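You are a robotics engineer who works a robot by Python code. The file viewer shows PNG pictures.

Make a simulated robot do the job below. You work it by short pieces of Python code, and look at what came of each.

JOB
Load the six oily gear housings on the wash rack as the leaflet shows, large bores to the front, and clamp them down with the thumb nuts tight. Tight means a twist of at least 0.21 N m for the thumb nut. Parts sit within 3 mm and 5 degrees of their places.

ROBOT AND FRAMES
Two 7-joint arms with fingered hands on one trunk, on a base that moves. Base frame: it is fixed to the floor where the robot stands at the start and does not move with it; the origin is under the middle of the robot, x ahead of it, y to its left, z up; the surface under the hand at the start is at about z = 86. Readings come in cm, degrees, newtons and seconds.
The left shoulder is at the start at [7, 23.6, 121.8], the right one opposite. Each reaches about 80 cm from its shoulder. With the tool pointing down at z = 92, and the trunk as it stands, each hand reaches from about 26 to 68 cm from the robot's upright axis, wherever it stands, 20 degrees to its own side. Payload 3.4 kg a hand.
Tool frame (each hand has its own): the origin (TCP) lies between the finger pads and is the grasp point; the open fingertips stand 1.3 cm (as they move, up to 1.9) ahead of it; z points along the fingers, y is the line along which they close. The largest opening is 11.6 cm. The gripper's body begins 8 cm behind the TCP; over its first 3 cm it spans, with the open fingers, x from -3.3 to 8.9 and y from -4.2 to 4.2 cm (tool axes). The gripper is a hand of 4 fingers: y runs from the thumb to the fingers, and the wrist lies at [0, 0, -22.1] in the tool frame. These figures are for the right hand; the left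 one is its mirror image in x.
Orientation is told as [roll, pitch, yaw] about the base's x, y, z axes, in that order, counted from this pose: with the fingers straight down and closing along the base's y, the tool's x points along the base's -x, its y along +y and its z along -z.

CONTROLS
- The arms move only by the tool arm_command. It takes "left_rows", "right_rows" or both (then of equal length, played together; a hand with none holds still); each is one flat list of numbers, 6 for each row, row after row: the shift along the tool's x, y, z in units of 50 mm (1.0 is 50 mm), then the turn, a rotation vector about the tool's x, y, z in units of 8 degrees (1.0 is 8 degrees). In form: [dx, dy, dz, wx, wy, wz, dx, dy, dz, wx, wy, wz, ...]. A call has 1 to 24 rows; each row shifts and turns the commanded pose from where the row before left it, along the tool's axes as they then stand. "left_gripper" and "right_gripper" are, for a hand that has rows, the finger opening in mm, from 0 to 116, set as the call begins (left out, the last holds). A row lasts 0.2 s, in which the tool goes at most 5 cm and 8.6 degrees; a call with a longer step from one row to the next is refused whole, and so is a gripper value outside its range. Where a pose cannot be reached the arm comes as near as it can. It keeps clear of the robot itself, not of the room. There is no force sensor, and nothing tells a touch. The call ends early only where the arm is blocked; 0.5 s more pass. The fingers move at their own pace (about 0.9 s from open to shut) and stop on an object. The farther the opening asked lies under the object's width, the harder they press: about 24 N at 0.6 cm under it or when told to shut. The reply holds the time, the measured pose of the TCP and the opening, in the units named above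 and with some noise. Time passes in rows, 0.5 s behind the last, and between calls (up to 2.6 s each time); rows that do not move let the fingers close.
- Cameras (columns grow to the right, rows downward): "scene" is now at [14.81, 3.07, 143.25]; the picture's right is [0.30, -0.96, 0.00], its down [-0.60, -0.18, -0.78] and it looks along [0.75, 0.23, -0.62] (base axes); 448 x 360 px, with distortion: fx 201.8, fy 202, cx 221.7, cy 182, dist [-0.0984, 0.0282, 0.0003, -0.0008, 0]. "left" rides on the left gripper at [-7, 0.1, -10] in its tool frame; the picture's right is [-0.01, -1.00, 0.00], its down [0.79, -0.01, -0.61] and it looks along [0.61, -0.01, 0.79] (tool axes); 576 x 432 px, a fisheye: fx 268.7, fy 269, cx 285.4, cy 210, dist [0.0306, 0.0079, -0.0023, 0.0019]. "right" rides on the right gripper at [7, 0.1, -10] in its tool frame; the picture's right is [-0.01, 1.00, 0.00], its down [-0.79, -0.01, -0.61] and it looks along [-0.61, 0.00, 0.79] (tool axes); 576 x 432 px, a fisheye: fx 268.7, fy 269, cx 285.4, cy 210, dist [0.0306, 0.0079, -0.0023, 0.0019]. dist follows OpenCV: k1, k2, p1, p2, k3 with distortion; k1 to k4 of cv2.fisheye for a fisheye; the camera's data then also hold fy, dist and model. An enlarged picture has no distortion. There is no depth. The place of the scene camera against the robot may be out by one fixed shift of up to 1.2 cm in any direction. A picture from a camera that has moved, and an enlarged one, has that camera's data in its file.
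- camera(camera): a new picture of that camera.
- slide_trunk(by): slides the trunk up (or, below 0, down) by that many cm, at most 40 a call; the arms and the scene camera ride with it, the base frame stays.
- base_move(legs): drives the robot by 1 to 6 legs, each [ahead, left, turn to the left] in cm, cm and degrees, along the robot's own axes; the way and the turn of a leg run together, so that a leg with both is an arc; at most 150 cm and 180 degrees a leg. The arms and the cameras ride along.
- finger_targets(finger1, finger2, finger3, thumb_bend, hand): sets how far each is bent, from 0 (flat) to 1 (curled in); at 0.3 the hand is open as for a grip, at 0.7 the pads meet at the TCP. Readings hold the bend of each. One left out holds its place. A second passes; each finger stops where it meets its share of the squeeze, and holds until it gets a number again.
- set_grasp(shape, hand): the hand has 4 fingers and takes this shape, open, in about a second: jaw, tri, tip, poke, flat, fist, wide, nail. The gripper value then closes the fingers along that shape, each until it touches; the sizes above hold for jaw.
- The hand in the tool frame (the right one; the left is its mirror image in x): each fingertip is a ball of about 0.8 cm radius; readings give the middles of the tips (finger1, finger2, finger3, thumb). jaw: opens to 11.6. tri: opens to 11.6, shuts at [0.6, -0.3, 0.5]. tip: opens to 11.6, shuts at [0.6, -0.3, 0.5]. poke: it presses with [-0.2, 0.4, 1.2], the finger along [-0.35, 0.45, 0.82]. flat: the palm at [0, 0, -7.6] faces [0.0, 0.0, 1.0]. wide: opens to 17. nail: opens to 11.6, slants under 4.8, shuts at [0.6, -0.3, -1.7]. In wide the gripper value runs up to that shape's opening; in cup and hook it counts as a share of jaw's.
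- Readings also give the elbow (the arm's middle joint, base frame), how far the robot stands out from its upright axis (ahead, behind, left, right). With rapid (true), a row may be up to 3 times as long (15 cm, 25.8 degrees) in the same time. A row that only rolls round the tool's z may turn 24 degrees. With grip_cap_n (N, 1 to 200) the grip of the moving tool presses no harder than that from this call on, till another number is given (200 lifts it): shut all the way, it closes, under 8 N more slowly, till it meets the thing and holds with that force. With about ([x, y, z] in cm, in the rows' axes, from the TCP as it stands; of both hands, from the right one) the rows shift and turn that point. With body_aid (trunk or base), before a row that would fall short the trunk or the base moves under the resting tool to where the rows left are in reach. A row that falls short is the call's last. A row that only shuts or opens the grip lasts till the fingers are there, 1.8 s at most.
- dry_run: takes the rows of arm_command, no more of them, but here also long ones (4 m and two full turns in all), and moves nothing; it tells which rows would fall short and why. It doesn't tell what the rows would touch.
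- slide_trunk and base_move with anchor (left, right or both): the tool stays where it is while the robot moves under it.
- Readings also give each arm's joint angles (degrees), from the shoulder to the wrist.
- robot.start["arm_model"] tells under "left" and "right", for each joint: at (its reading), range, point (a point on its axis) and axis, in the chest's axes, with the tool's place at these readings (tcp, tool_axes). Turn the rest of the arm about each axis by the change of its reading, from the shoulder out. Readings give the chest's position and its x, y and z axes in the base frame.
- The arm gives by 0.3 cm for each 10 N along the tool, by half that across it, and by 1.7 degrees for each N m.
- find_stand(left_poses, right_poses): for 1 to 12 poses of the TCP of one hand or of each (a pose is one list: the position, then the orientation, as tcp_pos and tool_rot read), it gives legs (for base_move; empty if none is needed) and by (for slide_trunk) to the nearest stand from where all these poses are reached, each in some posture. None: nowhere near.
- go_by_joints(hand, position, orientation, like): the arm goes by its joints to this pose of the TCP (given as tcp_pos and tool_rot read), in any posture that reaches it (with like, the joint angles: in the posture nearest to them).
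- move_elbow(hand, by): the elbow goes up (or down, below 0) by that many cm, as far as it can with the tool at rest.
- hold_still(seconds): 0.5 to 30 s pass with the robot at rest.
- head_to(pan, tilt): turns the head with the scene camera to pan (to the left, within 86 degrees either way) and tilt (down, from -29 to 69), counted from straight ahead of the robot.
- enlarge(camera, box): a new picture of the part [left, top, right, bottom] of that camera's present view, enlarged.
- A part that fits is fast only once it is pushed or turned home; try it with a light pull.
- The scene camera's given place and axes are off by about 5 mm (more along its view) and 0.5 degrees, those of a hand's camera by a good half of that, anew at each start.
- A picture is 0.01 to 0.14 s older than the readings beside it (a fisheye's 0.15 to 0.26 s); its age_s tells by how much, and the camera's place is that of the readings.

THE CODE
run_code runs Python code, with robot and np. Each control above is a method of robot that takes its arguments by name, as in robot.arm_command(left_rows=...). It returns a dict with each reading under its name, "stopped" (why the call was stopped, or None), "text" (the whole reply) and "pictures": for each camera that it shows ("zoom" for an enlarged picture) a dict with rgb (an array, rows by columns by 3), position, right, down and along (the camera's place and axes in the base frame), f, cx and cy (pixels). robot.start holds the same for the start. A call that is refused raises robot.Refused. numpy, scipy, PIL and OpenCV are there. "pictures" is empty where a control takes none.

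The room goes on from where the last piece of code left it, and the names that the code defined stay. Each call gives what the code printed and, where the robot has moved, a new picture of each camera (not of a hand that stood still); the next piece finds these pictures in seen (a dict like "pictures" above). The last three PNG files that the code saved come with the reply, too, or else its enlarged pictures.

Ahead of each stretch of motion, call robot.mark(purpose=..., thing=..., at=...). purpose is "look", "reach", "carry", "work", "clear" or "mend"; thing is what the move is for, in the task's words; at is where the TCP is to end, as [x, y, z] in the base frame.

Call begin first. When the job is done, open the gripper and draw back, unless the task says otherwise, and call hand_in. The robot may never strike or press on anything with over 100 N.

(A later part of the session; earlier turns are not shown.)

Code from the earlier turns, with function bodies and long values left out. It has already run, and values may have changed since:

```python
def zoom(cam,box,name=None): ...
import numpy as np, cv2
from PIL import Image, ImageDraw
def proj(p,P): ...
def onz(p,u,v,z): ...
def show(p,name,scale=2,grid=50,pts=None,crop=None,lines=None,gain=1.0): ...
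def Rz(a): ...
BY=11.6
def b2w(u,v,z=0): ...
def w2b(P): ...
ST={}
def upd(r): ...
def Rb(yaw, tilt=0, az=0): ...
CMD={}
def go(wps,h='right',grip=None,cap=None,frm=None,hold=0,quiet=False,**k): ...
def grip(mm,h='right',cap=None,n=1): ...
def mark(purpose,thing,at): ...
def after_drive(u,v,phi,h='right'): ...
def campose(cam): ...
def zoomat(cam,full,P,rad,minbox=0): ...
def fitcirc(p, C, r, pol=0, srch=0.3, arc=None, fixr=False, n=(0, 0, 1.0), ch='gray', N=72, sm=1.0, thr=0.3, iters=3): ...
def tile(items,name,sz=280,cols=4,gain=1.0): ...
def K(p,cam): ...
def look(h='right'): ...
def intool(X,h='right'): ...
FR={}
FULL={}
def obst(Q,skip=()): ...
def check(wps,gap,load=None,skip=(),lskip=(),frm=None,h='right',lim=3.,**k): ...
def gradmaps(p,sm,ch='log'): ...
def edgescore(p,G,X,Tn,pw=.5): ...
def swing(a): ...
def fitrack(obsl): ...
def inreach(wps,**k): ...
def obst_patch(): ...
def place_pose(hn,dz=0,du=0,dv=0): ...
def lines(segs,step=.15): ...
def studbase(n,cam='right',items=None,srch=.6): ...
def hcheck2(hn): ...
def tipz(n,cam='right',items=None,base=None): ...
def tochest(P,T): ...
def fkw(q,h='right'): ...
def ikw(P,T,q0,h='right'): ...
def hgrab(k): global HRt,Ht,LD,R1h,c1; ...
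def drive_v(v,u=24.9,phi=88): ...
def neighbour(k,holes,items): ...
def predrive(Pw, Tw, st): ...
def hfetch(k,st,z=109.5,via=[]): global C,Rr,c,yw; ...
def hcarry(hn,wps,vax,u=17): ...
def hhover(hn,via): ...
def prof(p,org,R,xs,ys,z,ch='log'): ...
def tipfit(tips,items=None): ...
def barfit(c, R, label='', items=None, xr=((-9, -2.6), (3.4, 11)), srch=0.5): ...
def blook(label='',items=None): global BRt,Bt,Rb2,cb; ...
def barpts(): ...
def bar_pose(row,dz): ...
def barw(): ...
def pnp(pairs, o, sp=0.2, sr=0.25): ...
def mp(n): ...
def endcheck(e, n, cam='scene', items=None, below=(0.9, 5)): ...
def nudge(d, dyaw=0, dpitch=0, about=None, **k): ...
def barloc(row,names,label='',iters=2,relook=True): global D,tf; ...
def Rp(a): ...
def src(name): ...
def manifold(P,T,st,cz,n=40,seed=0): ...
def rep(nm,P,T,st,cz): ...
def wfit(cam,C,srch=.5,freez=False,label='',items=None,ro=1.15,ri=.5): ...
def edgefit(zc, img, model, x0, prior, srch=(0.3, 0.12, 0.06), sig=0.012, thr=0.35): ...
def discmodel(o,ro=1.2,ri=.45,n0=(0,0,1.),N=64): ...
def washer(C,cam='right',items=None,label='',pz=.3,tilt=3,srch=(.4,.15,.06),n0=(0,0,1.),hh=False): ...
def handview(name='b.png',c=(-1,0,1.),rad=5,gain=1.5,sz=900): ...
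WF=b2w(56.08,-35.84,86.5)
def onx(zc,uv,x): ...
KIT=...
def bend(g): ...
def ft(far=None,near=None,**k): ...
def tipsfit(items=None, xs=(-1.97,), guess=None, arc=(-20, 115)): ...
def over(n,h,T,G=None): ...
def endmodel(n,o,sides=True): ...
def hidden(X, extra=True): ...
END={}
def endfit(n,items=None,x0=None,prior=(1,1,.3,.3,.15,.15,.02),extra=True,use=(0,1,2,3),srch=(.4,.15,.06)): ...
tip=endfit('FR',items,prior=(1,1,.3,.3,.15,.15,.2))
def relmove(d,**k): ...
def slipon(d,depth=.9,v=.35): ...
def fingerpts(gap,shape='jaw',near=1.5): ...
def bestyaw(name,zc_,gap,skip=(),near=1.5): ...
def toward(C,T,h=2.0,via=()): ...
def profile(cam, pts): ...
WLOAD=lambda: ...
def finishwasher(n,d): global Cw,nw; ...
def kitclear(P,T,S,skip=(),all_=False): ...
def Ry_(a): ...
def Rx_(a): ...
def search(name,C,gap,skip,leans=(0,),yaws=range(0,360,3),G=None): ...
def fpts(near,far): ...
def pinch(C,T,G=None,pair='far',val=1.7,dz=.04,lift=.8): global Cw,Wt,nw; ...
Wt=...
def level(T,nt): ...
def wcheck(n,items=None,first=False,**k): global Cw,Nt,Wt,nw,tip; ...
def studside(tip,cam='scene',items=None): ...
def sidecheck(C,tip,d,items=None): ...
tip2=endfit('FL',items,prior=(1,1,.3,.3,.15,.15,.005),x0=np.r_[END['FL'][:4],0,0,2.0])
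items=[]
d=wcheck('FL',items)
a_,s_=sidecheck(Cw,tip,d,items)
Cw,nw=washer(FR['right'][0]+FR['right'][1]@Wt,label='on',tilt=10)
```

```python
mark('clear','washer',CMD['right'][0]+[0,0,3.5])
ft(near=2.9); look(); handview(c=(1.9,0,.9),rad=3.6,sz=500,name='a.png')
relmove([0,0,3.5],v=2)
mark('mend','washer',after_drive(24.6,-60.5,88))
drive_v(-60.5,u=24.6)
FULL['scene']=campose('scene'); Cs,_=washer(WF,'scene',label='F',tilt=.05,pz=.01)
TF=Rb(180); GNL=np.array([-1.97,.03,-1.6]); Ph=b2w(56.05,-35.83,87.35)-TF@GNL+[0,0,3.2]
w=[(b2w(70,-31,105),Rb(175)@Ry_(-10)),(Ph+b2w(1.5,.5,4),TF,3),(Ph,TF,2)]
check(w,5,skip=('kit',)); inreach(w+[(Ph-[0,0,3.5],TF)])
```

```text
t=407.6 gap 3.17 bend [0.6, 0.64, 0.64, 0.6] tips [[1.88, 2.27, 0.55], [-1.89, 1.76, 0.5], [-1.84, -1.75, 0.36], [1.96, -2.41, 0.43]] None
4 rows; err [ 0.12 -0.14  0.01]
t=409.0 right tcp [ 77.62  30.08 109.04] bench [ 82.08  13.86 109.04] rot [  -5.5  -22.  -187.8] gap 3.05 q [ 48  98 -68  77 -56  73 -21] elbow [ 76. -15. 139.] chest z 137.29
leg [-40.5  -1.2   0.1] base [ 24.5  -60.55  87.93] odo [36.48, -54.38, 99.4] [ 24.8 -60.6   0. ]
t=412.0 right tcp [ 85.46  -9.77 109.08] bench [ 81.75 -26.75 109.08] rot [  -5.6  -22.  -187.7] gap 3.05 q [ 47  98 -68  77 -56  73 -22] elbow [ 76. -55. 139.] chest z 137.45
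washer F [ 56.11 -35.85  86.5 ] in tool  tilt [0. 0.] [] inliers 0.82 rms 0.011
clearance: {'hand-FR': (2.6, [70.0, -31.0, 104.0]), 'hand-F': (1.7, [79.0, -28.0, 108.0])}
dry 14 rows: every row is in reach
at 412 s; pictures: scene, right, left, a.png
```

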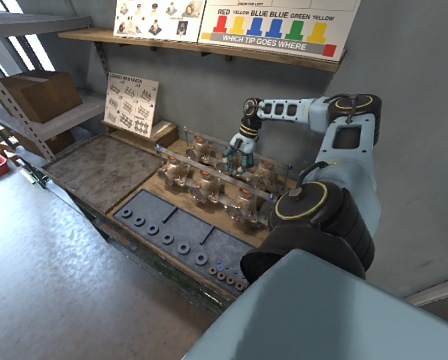

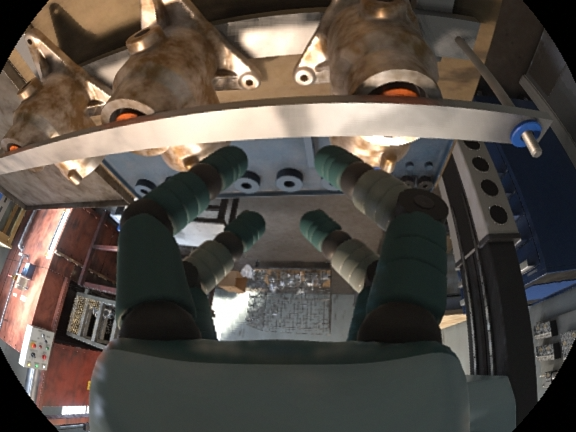

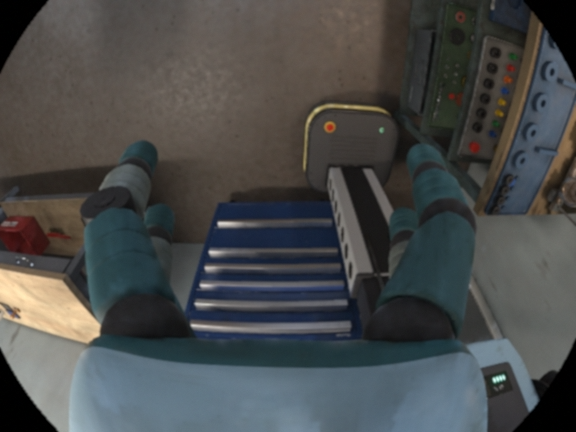

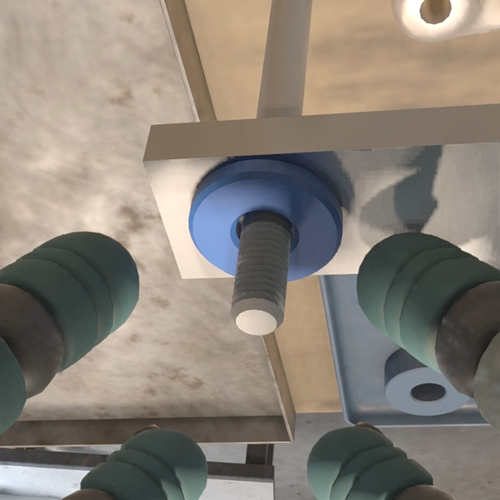

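```python
mark('mend','washer',Ph-[0,0,3.2])
go([(b2w(70,-31,105.5),Rb(175)@Ry_(-10)),(Ph+b2w(1,.3,3),TF,3)],frm=CMD['right'],grip=22)
print(ST['right_shape'],ST['right_fingertips'])
if ST['right_shape']=='nail' and ST['right_fingertips'][1][2]<-1.3:
    go([(Ph,TF)],frm=CMD['right'],v=2); look(); items=[]; Cw,nw=washer(WF,label='F',tilt=.3,items=items); tp=tipsfit(items); handview(c=(-1.5,0,0),rad=5); tile(items,'a.png',sz=350,gain=1.5)
```

```text
12 rows; err [ 0.01  0.26 -0.12]
t=415.7 right tcp [ 64.96 -22.65  91.83] bench [ 59.08 -35.25  91.83] rot [   0.1   -0.1 -180.1] gap 2.16 q [  26   85  -76  125 -127   54   49] elbow [ 75. -52. 133.] chest z 137.36
nail [[1.88, 1.93, -1.75], [-1.94, 1.92, -1.83], [-1.91, -1.85, -1.7], [1.92, -1.91, -1.59]]
4 rows; err [ 0.07  0.18 -0.07]
t=417.0 right tcp [ 64.1  -23.22  88.88] bench [ 58.12 -35.63  88.88] rot [   0.1   -0.1 -180.1] gap 2.16 q [  24   80  -77  120 -132   53   51] elbow [ 75. -52. 131.] chest z 137.36
washer F [ 55.96 -35.9   86.44] in tool [-2.17  0.28  2.42] tilt [ 0.3 -0. ] [] inliers 0.93 rms 0.005
tips [[-1.97, 1.98, -1.65], [-1.97, -1.93, -1.63]] gap 2.32 middle 0.02
at 417 s; pictures: scene, right, b.png, a.png
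```

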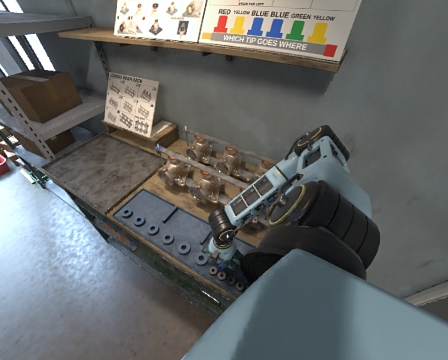

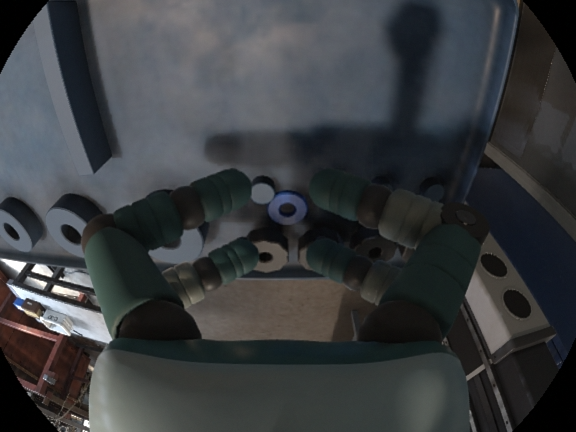

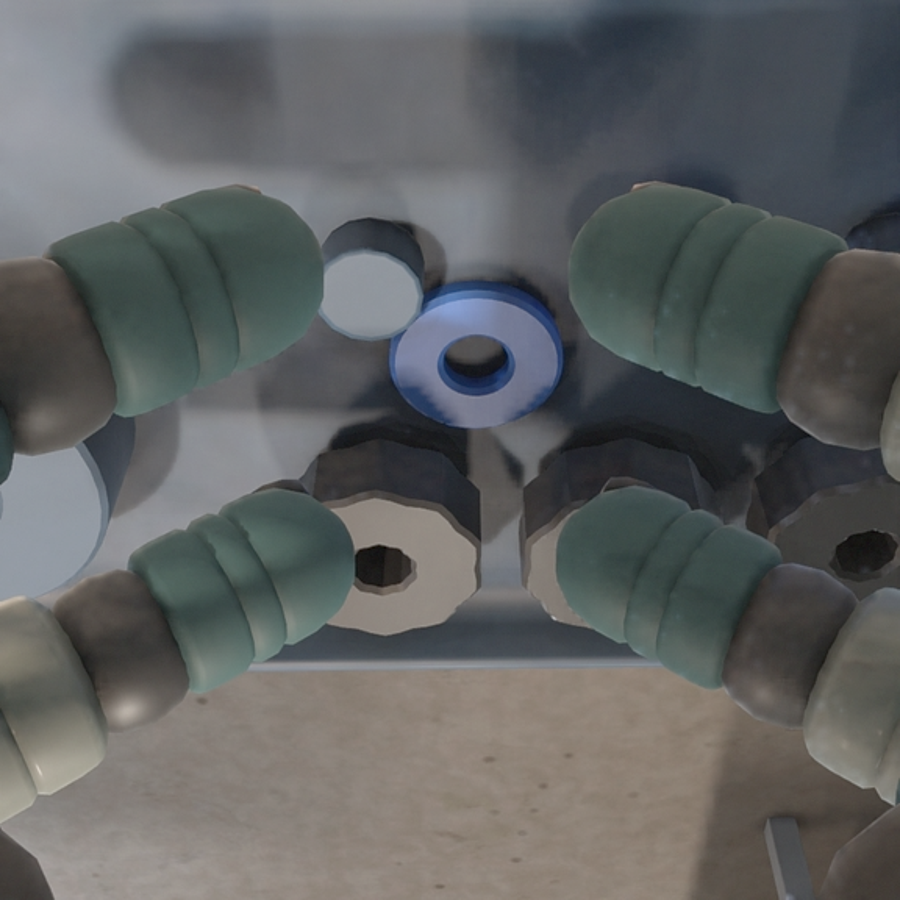

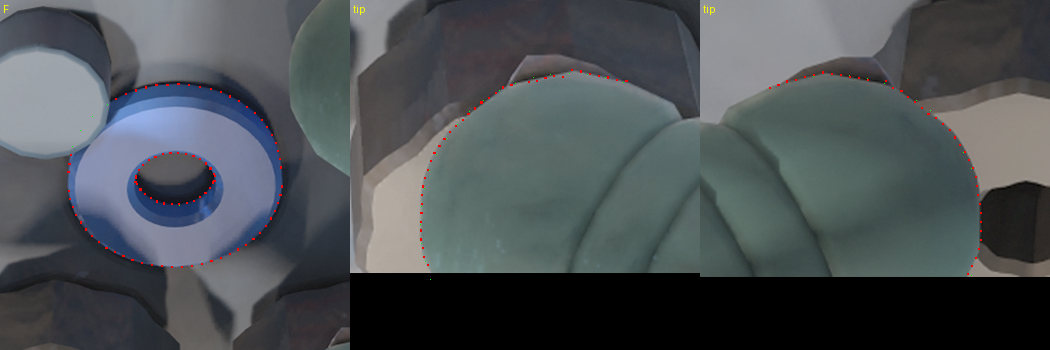

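```python
P,T=FR['right']
z=zoomat('right',FULL['right'],Cw+b2w(1.47,1.4,.52),1.5); g=fitcirc(K(z,'right'),Cw+b2w(1.47,1.4,.52),.7,srch=.25); print('r1 from washer',w2b(g['C']-Cw),g['r'])
Pw=Cw-TF@np.array([-1.93,.02,-.87])
go([(Pw+[0,0,1.6],TF,1.),(Pw,TF,.6)],frm=FR['right'],rad=0); look(); items=[]; Cw,nw=washer(Cw,label='F',tilt=1,items=items); tp=tipsfit(items); print(ST['right_fingertips']); handview(c=(-1.9,0,-1),rad=3.6)
```

```text
r1 from washer [1.38 1.37 0.52] 0.6929255818285152
7 rows; err [-0.1   0.03  0.07]
t=418.6 right tcp [ 63.82 -23.48  85.64] bench [ 57.8  -35.83  85.64] rot [  -0.3    0.  -180. ] gap 2.16 q [  22   75  -78  115 -136   50   53] elbow [ 74. -51. 128.] chest z 137.36
washer F [ 55.98 -35.83  86.38] in tool [-1.87  0.09 -0.84] tilt [ 0.8 -0.2] [] inliers 0.90 rms 0.008
tips [[-1.97, 1.83, -1.59], [-1.97, -1.61, -1.7]] gap 1.84 middle 0.11
[[1.88, 1.93, -1.75], [-1.94, 1.92, -1.83], [-1.91, -1.85, -1.7], [1.92, -1.91, -1.59]]
at 419 s; pictures: scene, right, b.png
```

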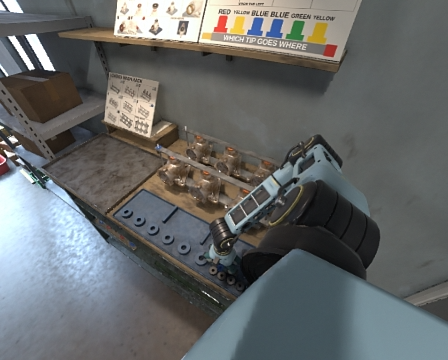

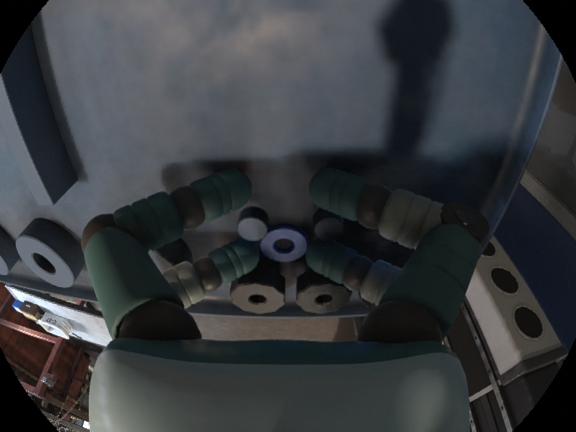

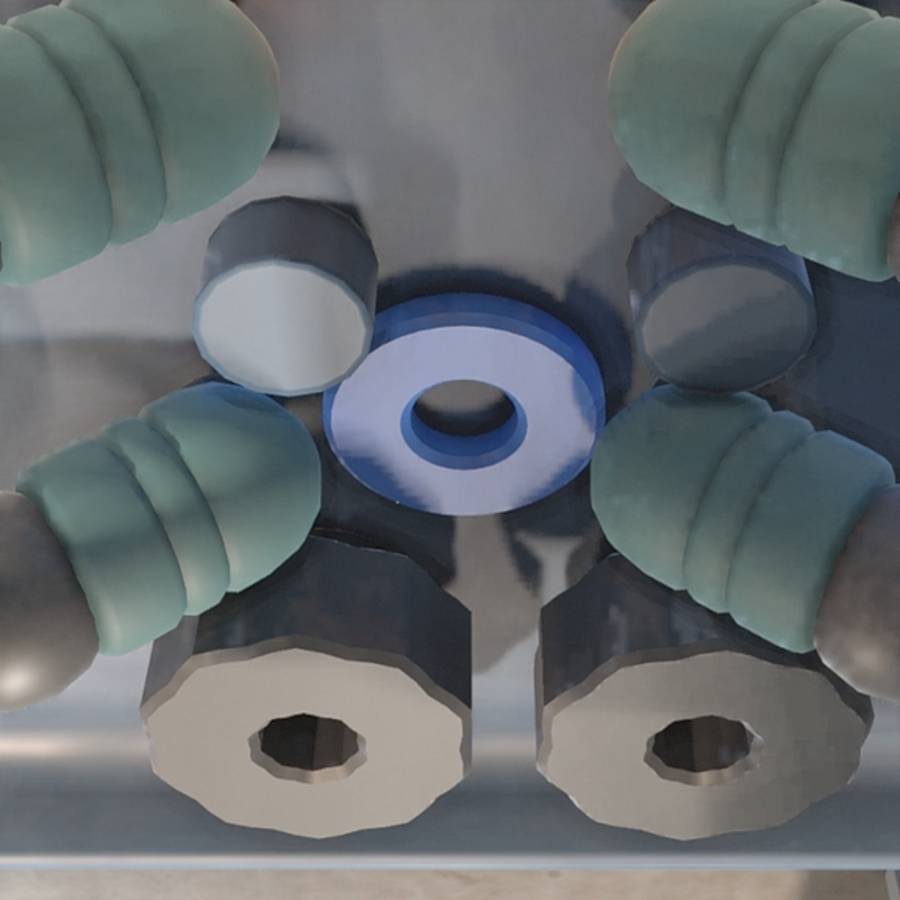

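```python
relmove(b2w(0,-.05,-.17),v=.2); print(ST['right_fingertips'])
mark('mend','washer',CMD['right'][0])
grip(0,cap=5)
look(); items=[]; Cw,nw=washer(Cw,label='F',tilt=10,items=items); handview(c=(-1.9,0,-1),rad=3.6)
```

```text
2 rows; err [-0.11  0.07  0.21]
t=419.3 right tcp [ 63.82 -23.49  85.61] bench [ 57.79 -35.84  85.61] rot [  -0.4    0.1 -180. ] gap 2.21 q [  22   75  -78  115 -136   50   53] elbow [ 74. -51. 128.] chest z 137.37
[[1.88, 1.93, -1.75], [-1.94, 1.92, -1.83], [-1.93, -1.89, -1.82], [1.92, -1.91, -1.59]]
gap 0.94 bend [0.73, 0.7, 0.7, 0.5] tips [[1.93, 1.16, -1.87], [-1.95, 1.66, -1.83], [-1.91, -1.54, -1.8], [1.89, -0.97, -1.84]]
washer F [ 56.04 -35.79  86.53] in tool [-1.76  0.02 -1.  ] tilt [ 0.8 -0.3] [] inliers 0.73 rms 0.008
at 420 s; pictures: scene, right, b.png
```

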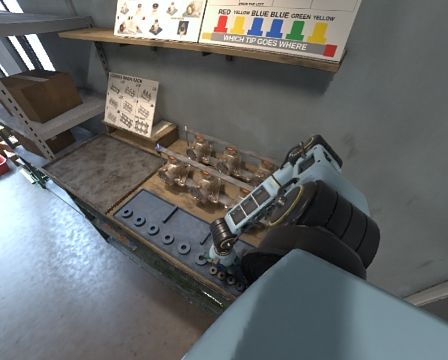

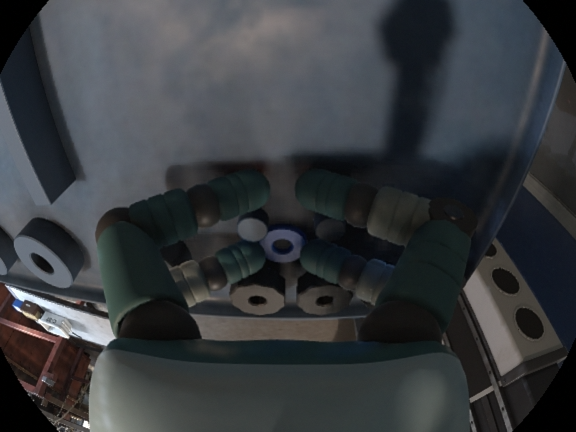

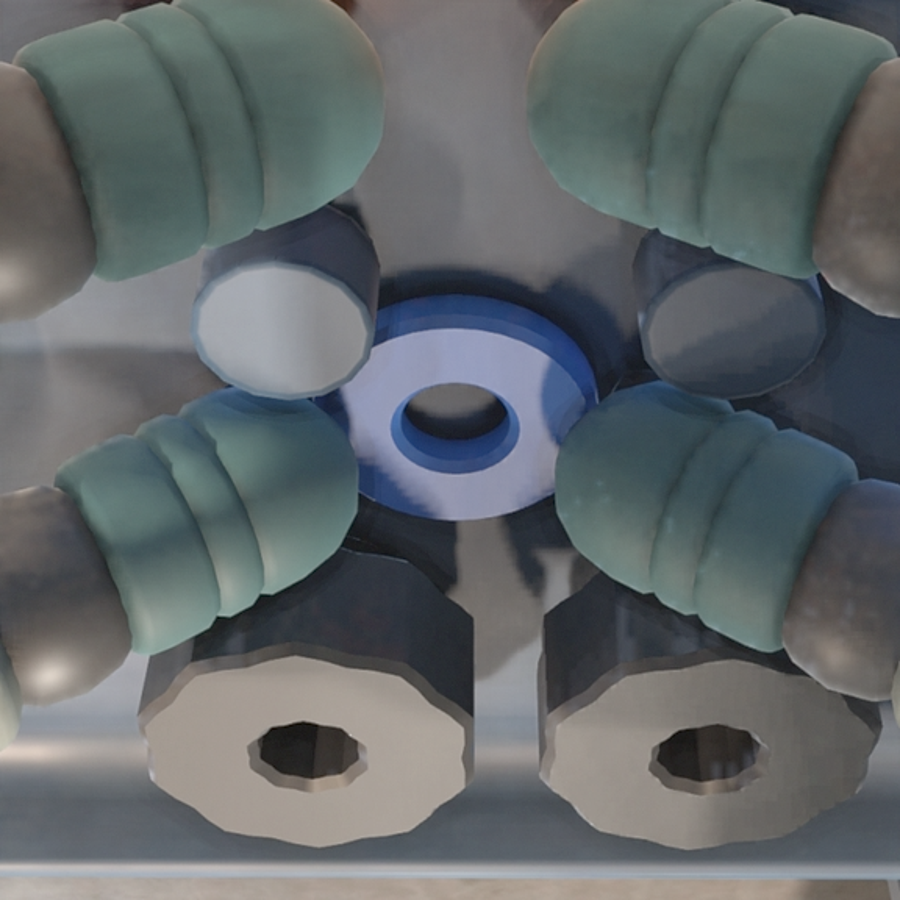

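```python
r=upd(robot.hold_still(seconds=.8)); print(ST['time'],ST['right_finger_gap'],ST['right_bend'],ST['right_fingertips'])
look(); items=[]; Cw,nw=washer(Cw,label='F',tilt=10,items=items); handview(c=(-1.9,0,-1),rad=3.6)
```

```text
421.0 0.21 [0.75, 0.71, 0.71, 0.56] [[1.94, 0.69, -1.78], [-1.93, 1.44, -1.78], [-1.94, -1.54, -1.8], [1.86, -0.49, -1.82]]
washer F [ 56.06 -35.87  86.56] in tool [-1.75  0.04 -1.01] tilt [ 1.  -0.1] [] inliers 0.70 rms 0.008
at 421 s; pictures: scene, right, b.png
```

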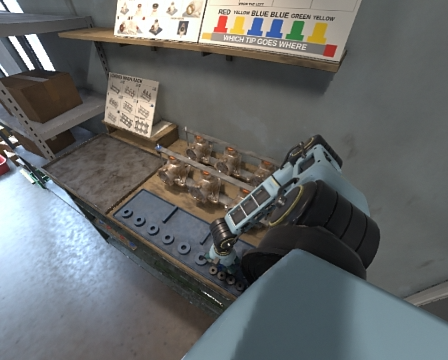

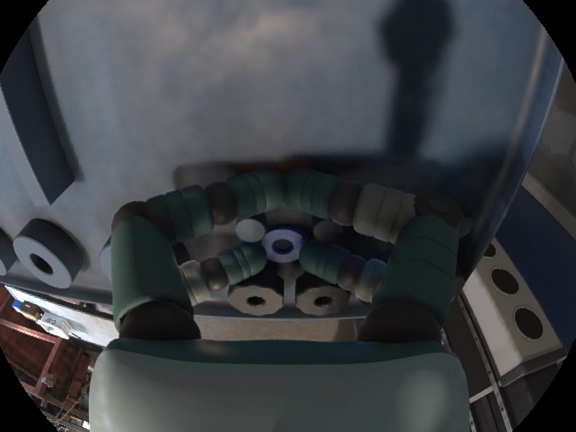

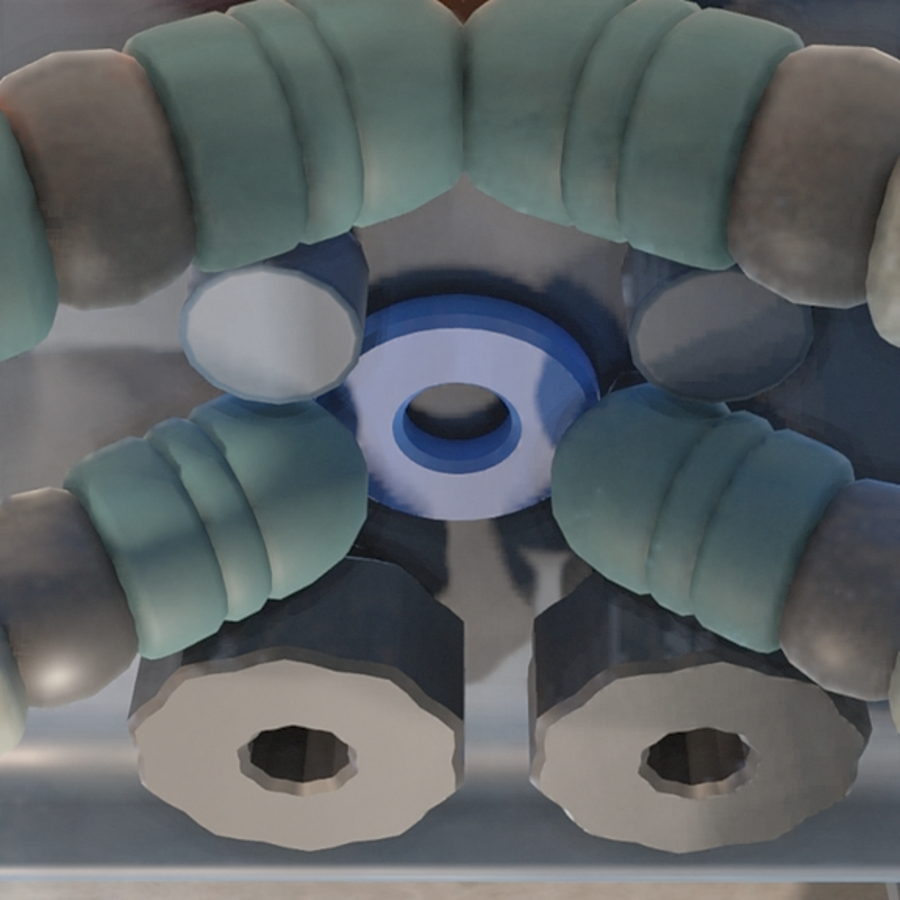

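```python
relmove([0,0,.8],v=.3); print(ST['right_fingertips'])
look(); items=[]; Cw,nw=washer(Cw+[0,0,.3],label='F',tilt=10,items=items,pz=.6); handview(c=(-1.9,0,-1),rad=3.6)
```

```text
5 rows; err [-0.07 -0.03 -0.13]
t=422.1 right tcp [ 63.86 -23.59  86.07] bench [ 57.81 -35.95  86.07] rot [  -0.3    0.1 -180. ] gap 0.2 q [  22   76  -78  116 -136   51   53] elbow [ 74. -51. 129.] chest z 137.35
[[1.94, 0.69, -1.78], [-1.93, 1.44, -1.78], [-1.94, -1.54, -1.8], [1.86, -0.49, -1.82]]
washer F [ 56.17 -35.82  86.97] in tool [-1.75  0.06 -0.91] tilt [ 1.2 -1.7] [] inliers 0.75 rms 0.009
at 422 s; pictures: scene, right, b.png
```

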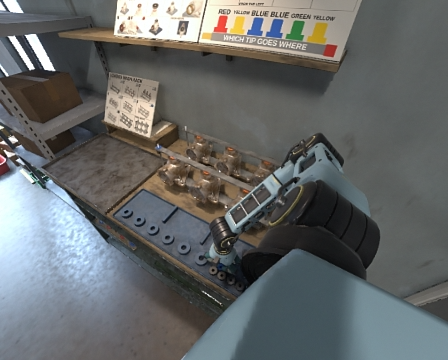

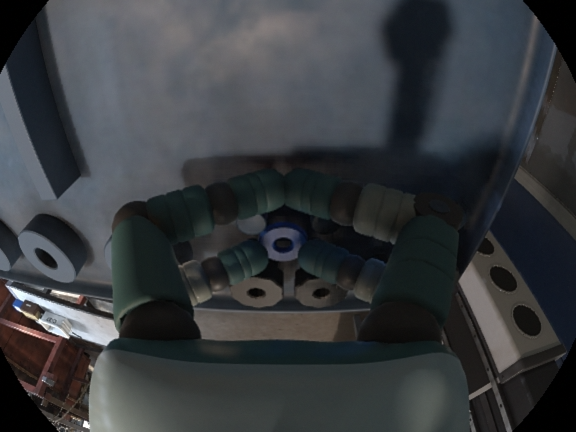

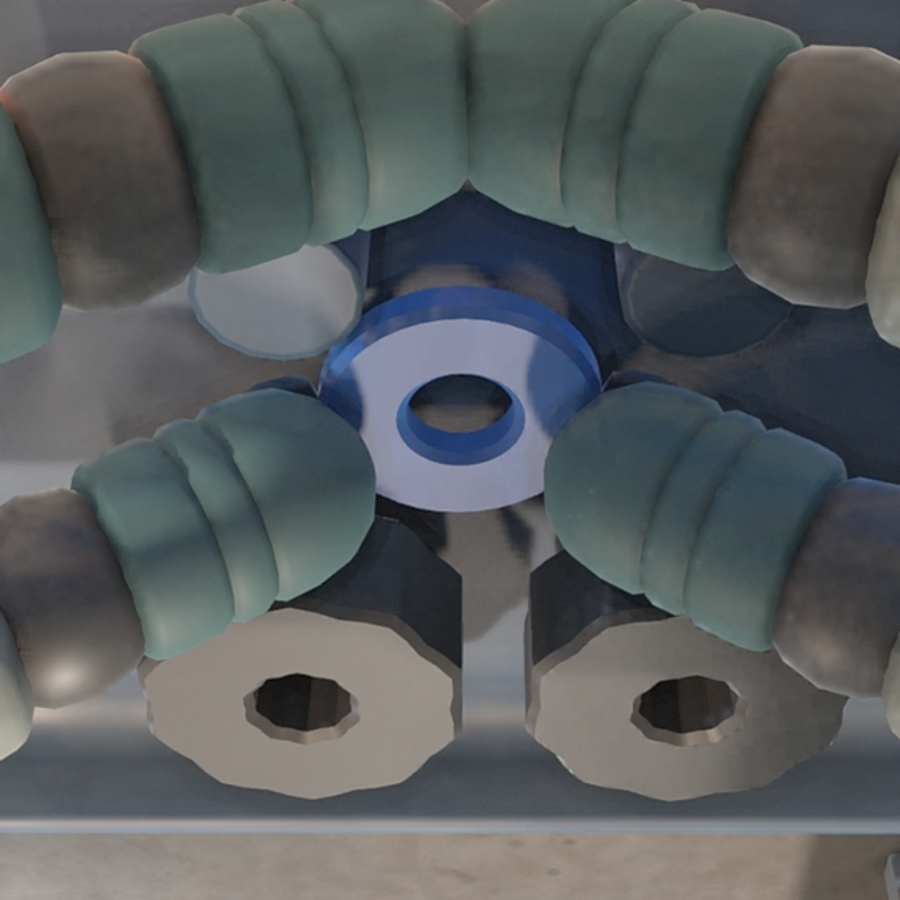

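```python
Wt=intool(Cw)
mark('carry','washer',CMD['right'][0]+[0,0,2.5])
relmove([0,0,2.5],v=.8); print(ST['right_fingertips'])
look(); P,T=FR['right']; Cw,nw=washer(P+T@Wt,label='F',tilt=10); Wt=intool(Cw); Nt=T.T@nw; handview(c=(-1.9,0,-1),rad=3.6,sz=700)
Ts=level(Rb(150),Nt); Ps,_=over('BL',2.9,Ts)
for st in [(24.6,-1,88),(24.6,-3,88),(24.6,2,88)]: rep('BL',Ps-[0,0,4],Ts,st,137.3)
for yw in (60,100,130):
    T_=level(Rb(yw),Nt); rep('BL %d'%yw,over('BL',-1.1,T_)[0],T_,(24.6,-3,88),137.3)
```

```text
6 rows; err [-0.04 -0.08  0.03]
t=423.9 right tcp [ 63.89 -23.64  88.73] bench [ 57.83 -36.    88.73] rot [  -0.3    0.1 -180. ] gap 0.2 q [  23   80  -77  121 -134   53   53] elbow [ 75. -52. 131.] chest z 137.36
[[1.94, 0.69, -1.78], [-1.93, 1.44, -1.78], [-1.94, -1.54, -1.8], [1.86, -0.49, -1.82]]
washer F [ 56.14 -36.    89.66] in tool [-1.74  0.06 -0.91] tilt [ 1.2 -1.6] [] inliers 0.77 rms 0.008
BL (24.6, -1, 88) 137.3 18 q1 -3..74 [ 44  85 -98  21 -41  70 -45  76   7 133]
BL (24.6, -3, 88) 137.3 19 q1 24..59 [ 46  79 -97  11 -44  74 -46  75   7 132]
BL (24.6, 2, 88) 137.3 19 q1 -19..153 [  41   90 -102   27  -34   67  -48   76    8  135]
BL 60 (24.6, -3, 88) 137.3 11 q1 -53..139 [ 52  94 -99  38 -48  67  53  76   2 136]
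BL 100 (24.6, -3, 88) 137.3 15 q1 -63..167 [ 50  89 -99  29 -46  69   9  76   4 135]
BL 130 (24.6, -3, 88) 137.3 15 q1 17..71 [ 48  83 -98  19 -44  72 -24  75   6 133]
at 424 s; pictures: scene, right, b.png
```

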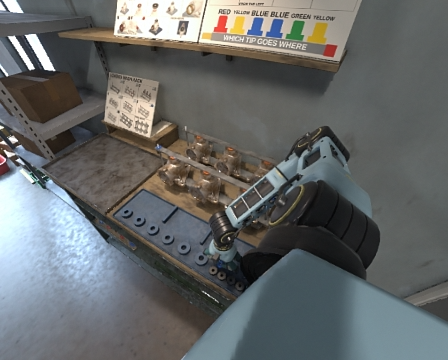

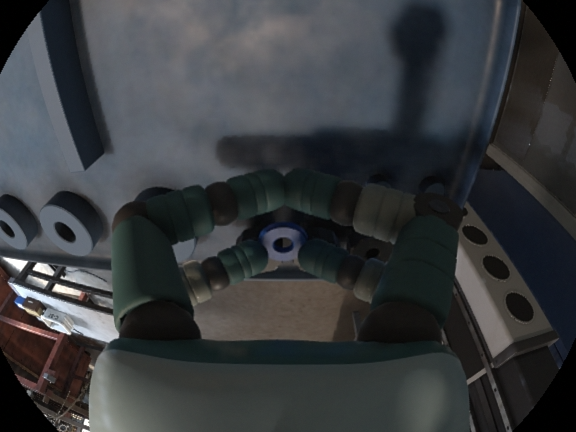

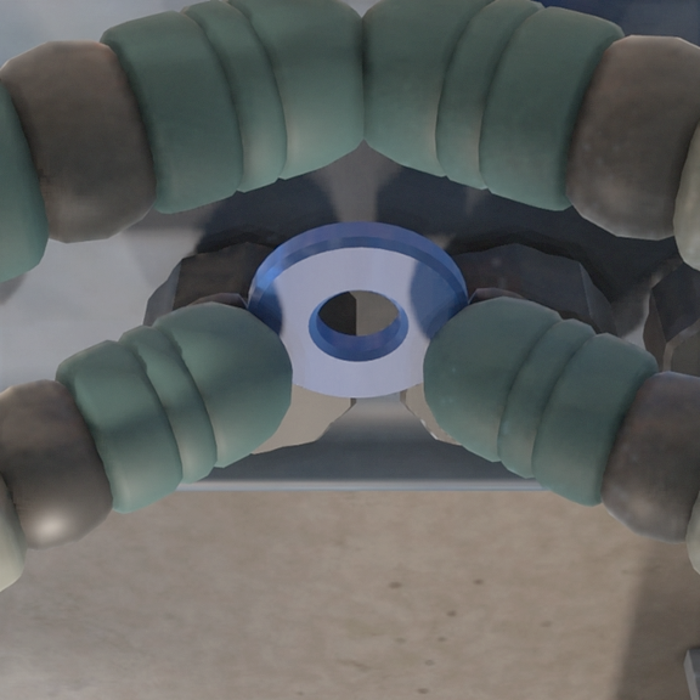

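```python
Ts=level(Rb(112),Nt); Ps,_=over('BL',2.7,Ts); st=(24.7,1,88); P0=CMD['right'][0]
w1=[(P0+b2w(2,0,4),None,3),(b2w(67,-39,101),Rb(160)),(b2w(76,-42,107.5),Rb(135))]
check(w1,5,skip=('kit',))
if inreach(w1):
    mark('carry','washer',Ps)
    go(w1,frm=CMD['right'])
    look(); P,T=FR['right']; Cw,nw=washer(P+T@Wt,label='held',tilt=10)
    if np.abs(intool(Cw)-Wt).max()<.2:
        drive_v(st[1],u=st[0])
        w2=[(Ps+b2w(-8,2,.8),Ts),(Ps,Ts,2.5)]; check(w2,5); print(inreach(w2+[(Ps-[0,0,3.7],Ts)]))
```

```text
clearance: {'hand-studFR': (1.4, [76.0, -42.0, 108.0]), 'hand-FR': (2.0, [68.0, -39.0, 102.0]), 'hand-F': (1.8, [75.0, -42.0, 107.0])}
dry 10 rows: every row is in reach
10 rows; err [ 0.03 -0.05 -0.1 ]
t=426.6 right tcp [ 82.92 -25.91 107.4 ] bench [ 76.02 -42.05 107.4 ] rot [ -0.1  -0.1 135. ] gap 0.04 q [ 38 130 -79 127 -80  47  39] elbow [ 71. -64. 150.] chest z 137.45
washer held [ 75.04 -41.1  108.94] in tool [-1.3   0.05 -1.35] tilt [-9.  2.] [] inliers 0.46 rms 0.012
at 427 s; pictures: scene, right, 1298_zoom.png
```

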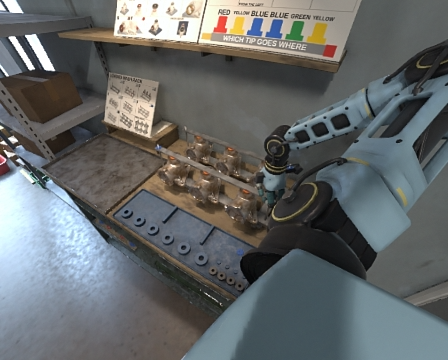

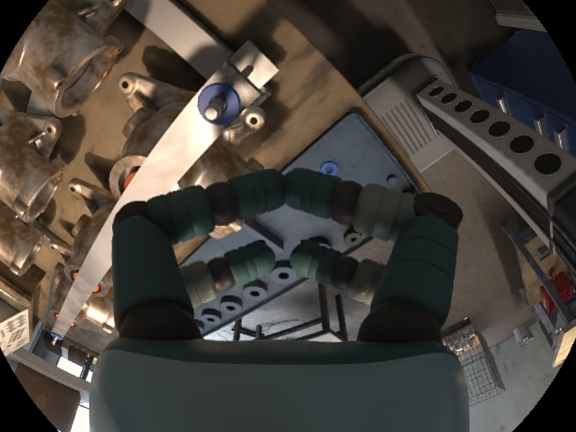

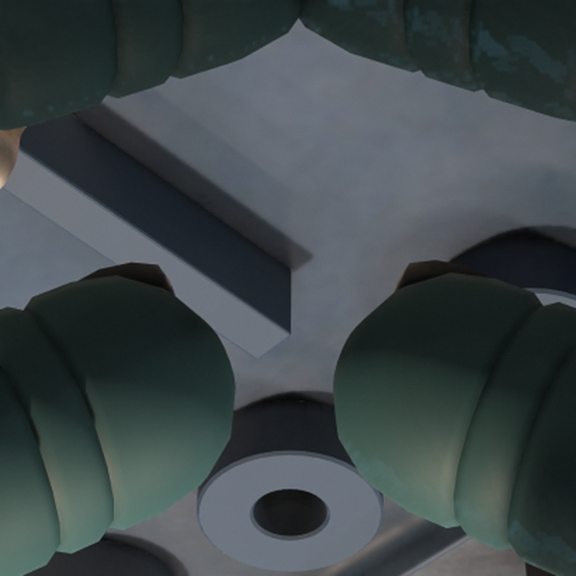

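```python
look(); FULL['scene']=campose('scene')
X=onz(K(FULL['right'],'right'),330,168,86.5) if True else None
print(w2b(X)); items=[]; WF,_=washer(X,label='F',tilt=3,pz=.2,items=items,srch=(.6,.2,.06))
tile(items,'a.png',sz=300)
z=zoomat('scene',FULL['scene'],b2w(58,-39.5,87.3),8); show(z,'b.png',2.2,gain=1.3); print(ST['right_fingertips'])
```

```text
[ 64.96 -39.35  86.5 ]
washer F [ 64.84 -39.13  86.5 ] in tool [-9.86  5.93 21.1 ] tilt [ 1.2 -0.1] [] inliers 0.78 rms 0.007
[[1.86, 0.66, -1.65], [-1.87, 1.07, -2.03], [-1.94, -1.15, -2.0], [1.86, -0.49, -1.82]]
at 427 s; pictures: a.png, b.png
```

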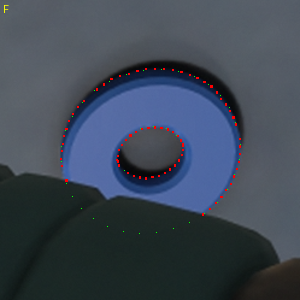

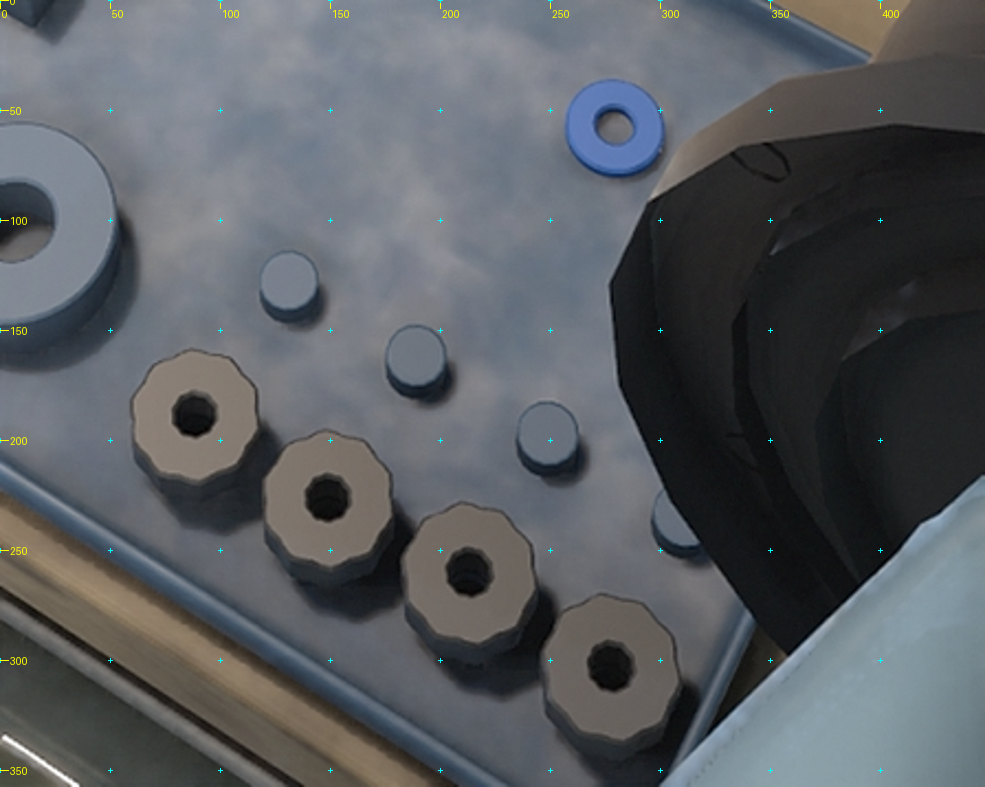

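```python
z=zoomat('scene',FULL['scene'],b2w(66,-34,87),7); zc=K(z,'scene')
im=Image.fromarray((255*(z['rgb']/255.)**(1/1.4)).astype(np.uint8)); s=900/im.size[0]; im=im.resize((900,int(im.size[1]*s)),Image.BICUBIC); d=ImageDraw.Draw(im)
for u_ in np.arange(67,72.1,1):
    u,v=proj(zc,[b2w(u_,-35,87.1)])[0]*s; d.ellipse([u-2,v-2,u+2,v+2],fill='red'); d.text((u+4,v-4),'%.0f'%u_,fill='yellow')
im.save('a.png')
KIT['F']=(57.56,-37.84,87.02,87.32,1.2); bestyaw('F',87.22,3.2,('r2',))
KIT['F']=(57.56,-34.43,87.02,87.32,1.2); bestyaw('F',87.22,3.2,('r1',))
Cs,_=washer(WF,'scene',label='F',tilt=.05,pz=.01)
```

```text
F 87.22 3.2 [(0.24, 213, 'n1'), (0.22, 210, 'r3'), (0.2, 150, 'n3'), (0.18, 153, 'r1'), (0.15, 216, 'n1'), (0.11, 207, 'r3'), (0.11, 147, 'n3')]
F 87.22 3.2 [(0.32, 225, 'c6'), (0.29, 150, 'r2'), (0.25, 222, 'c6'), (0.24, 147, 'n2'), (0.18, 153, 'r2'), (0.15, 219, 'c6'), (0.15, 144, 'n2')]
washer F [ 65.23 -39.14  85.88] in tool  tilt [ 0. -0.] [] inliers 0.77 rms 0.010
at 427 s; pictures: a.png
```

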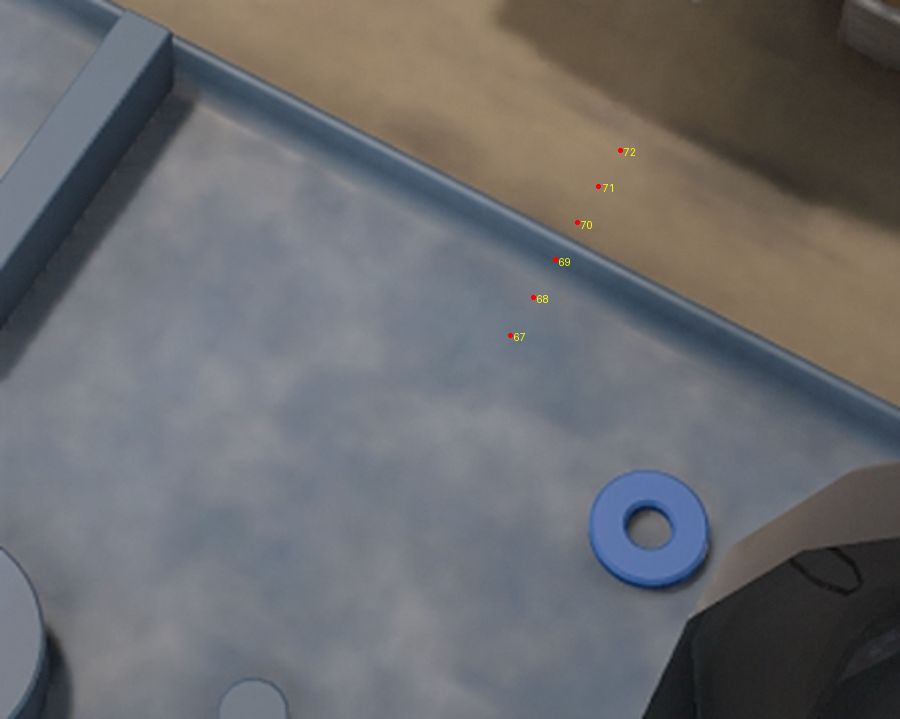

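```python
WF=b2w(64.9,-39.15,86.5); TF=Rb(106); GF=np.array([-1.99,.02,-1.0]); Ph=WF-TF@GF+[0,0,2.7]
w=[(b2w(68,-41.5,101),Rb(122)),(Ph+[0,0,3],TF,3),(Ph,TF,2)]
check(w,5,skip=('kit',))
if inreach(w+[(Ph-[0,0,2.8],TF)]):
    mark('mend','washer',Ph-[0,0,2.7])
    go(w,frm=CMD['right'],grip=22,cap=200); look(); items=[]; Cw,nw=washer(WF,label='F',tilt=.3,items=items); tp=tipsfit(items); handview(c=(-1,0,0),rad=6); print(ST['right_fingertips'])
```

```text
clearance: {'hand-studFR': (1.4, [76.0, -42.0, 107.0]), 'hand-FR': (1.2, [66.0, -41.0, 94.0]), 'hand-F': (1.7, [75.0, -42.0, 106.0])}
dry 11 rows: every row is in reach
10 rows; err [ 0.   -0.02  0.01]
t=429.0 right tcp [ 72.39 -27.07  88.21] bench [ 65.47 -41.07  88.21] rot [  0.   -0.1 105.9] gap 2.25 q [  28   92  -91  118 -131   37  119] elbow [ 76. -55. 136.] chest z 137.3
washer F [ 64.87 -39.21  86.26] in tool [-1.86  0.1   1.86] tilt [-0.  -0.4] [] inliers 0.98 rms 0.005
tips [[-1.97, 2.0, -1.63], [-1.97, -1.93, -1.6]] gap 2.33 middle 0.03
[[1.86, 1.94, -1.8], [-1.86, 1.93, -1.71], [-1.88, -1.87, -1.67], [1.94, -1.93, -1.67]]
at 429 s; pictures: scene, right, b.png
```

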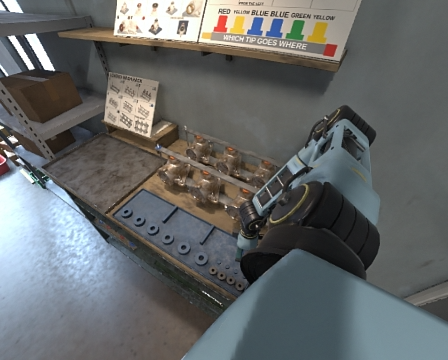

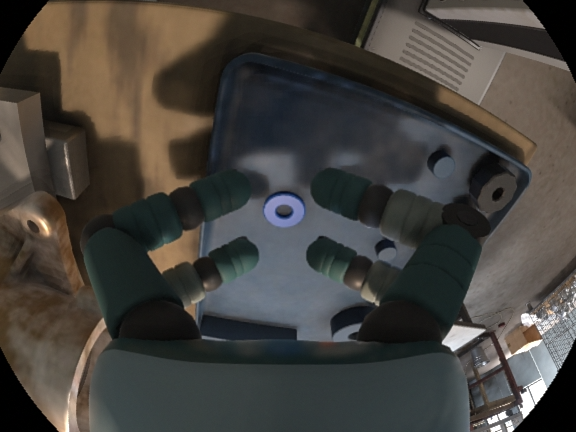

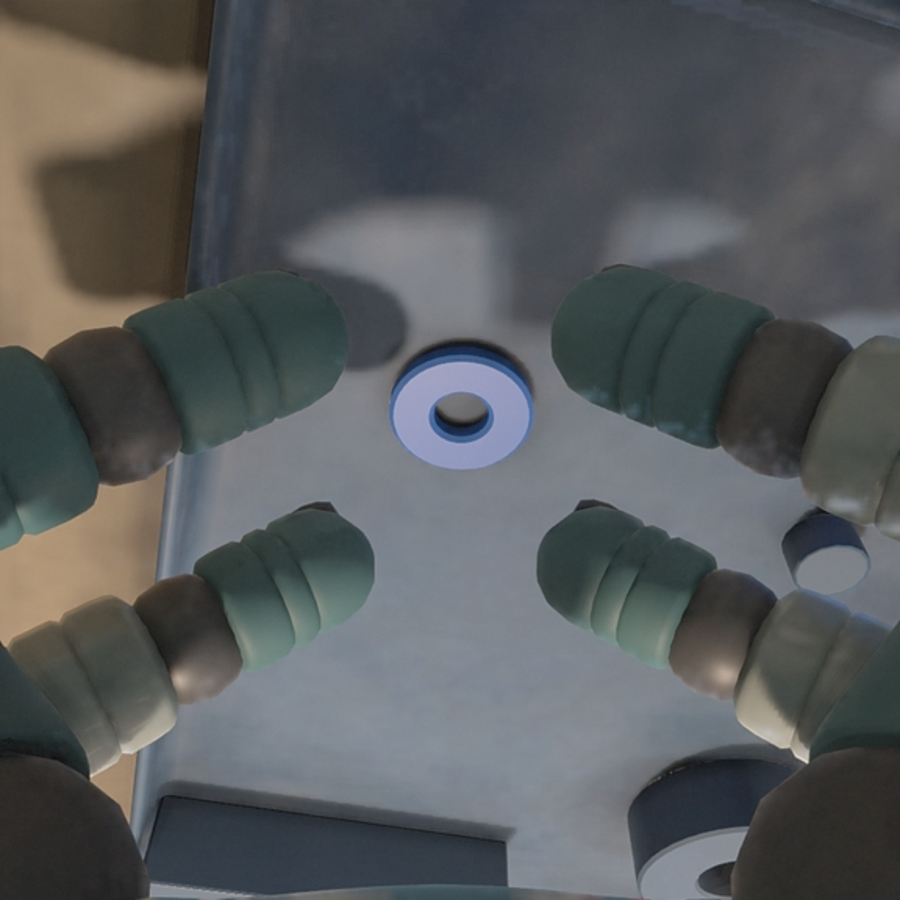

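```python
def nailpts(gap):
    S=[]
    for x_ in (1.83,-1.97):
        for sy in (1,-1):
            y=gap/2+.8; t=np.array([x_,sy*y,-1.65]); k=np.array([x_,sy*(y+4.1),-5.3]); b=np.array([x_,sy*2.8,-9])
            for f in np.linspace(0,1,8): S.append([*(t+(k-t)*f),.82+.4*f]); S.append([*(k+(b-k)*f),1.25])
    return np.array(S)
P,T=FR['right']; z=zoom('right',[60,120,520,345]); zc=K(z,'right'); im=Image.fromarray((255*(z['rgb']/255.)**(1/1.6)).astype(np.uint8)).resize((1000,1000)); d=ImageDraw.Draw(im)
for s_ in nailpts(2.3)[[0,6,14,16,22,30]]:
    X=P+T@s_[:3]; u,v=proj(zc,[X])[0]*1000/576; r_=s_[3]*zc['f']/np.linalg.norm(X-zc['position'])*1000/576; d.ellipse([u-r_,v-r_,u+r_,v+r_],outline='yellow')
im.save('a.png')
Pw=Cw-TF@GF; S=nailpts(2.3)
print({k:round(float((v-S[:,3]).min()),2) for k,v in obst(S[:,:3]@TF.T+Pw,('kit',)).items() if (v-S[:,3]).min()<4})
Q=(S[:,:3]@TF.T+Pw)@Rz(BY); print('back rim',(np.hypot(Q[:,0]-69.4,Q[:,2]-87.0)-.25-S[:,3]).min())
```

```text
{'FR': 2.64}
back rim -0.12374404539027373
at 429 s; pictures: a.png
```

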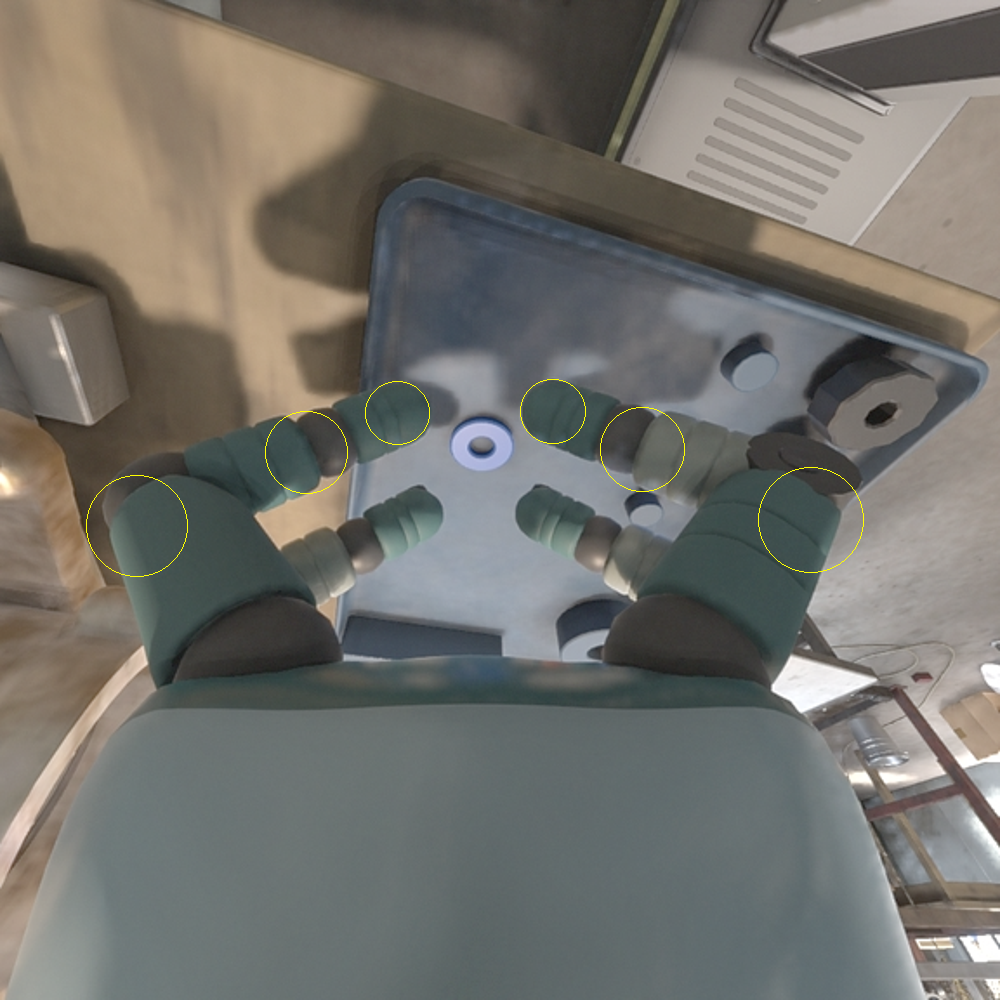

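```python
TF=Rb(98); Pw=Cw-TF@GF
go([(Pw+[0,0,1.2],TF,1.),(Pw,TF,.6)],frm=FR['right'],rad=0); look(); Cw,nw=washer(Cw,label='down',tilt=1); print(ST['right_fingertips'])
e=intool(Cw)-GF; print(e)
if abs(e[0])<.15 and abs(e[1])<.25 and e[2]<.2:
    grip(0,cap=5,n=5)
    look(); Cw,nw=washer(Cw,label='shut',tilt=10)
handview(c=(-1.9,0,-1),rad=3.6)
```

```text
6 rows; err [ 0.06 -0.06  0.25]
t=430.6 right tcp [ 72.18 -27.29  85.51] bench [ 65.22 -41.25  85.51] rot [ 0.  -0.2 98.1] gap 2.28 q [  27   88  -92  114 -134   35  130] elbow [ 76. -54. 134.] chest z 137.29
washer down [ 64.86 -39.21  86.6 ] in tool [-2.02  0.07 -0.95] tilt [-0.1 -1. ] [] inliers 0.96 rms 0.008
[[1.9, 1.96, -1.77], [-1.88, 1.83, -1.79], [-1.93, -1.91, -1.83], [1.94, -1.87, -1.78]]
[-0.03  0.05  0.05]
gap 0.39 bend [0.76, 0.72, 0.71, 0.55] tips [[1.84, 0.64, -1.84], [-1.92, 1.36, -1.84], [-1.86, -1.57, -1.9], [1.91, -0.53, -1.75]]
washer shut [ 64.92 -39.25  86.38] in tool [-1.96 -0.02 -1.03] tilt [ 0.3 -0.9] [] inliers 0.76 rms 0.008
at 432 s; pictures: scene, right, b.png
```

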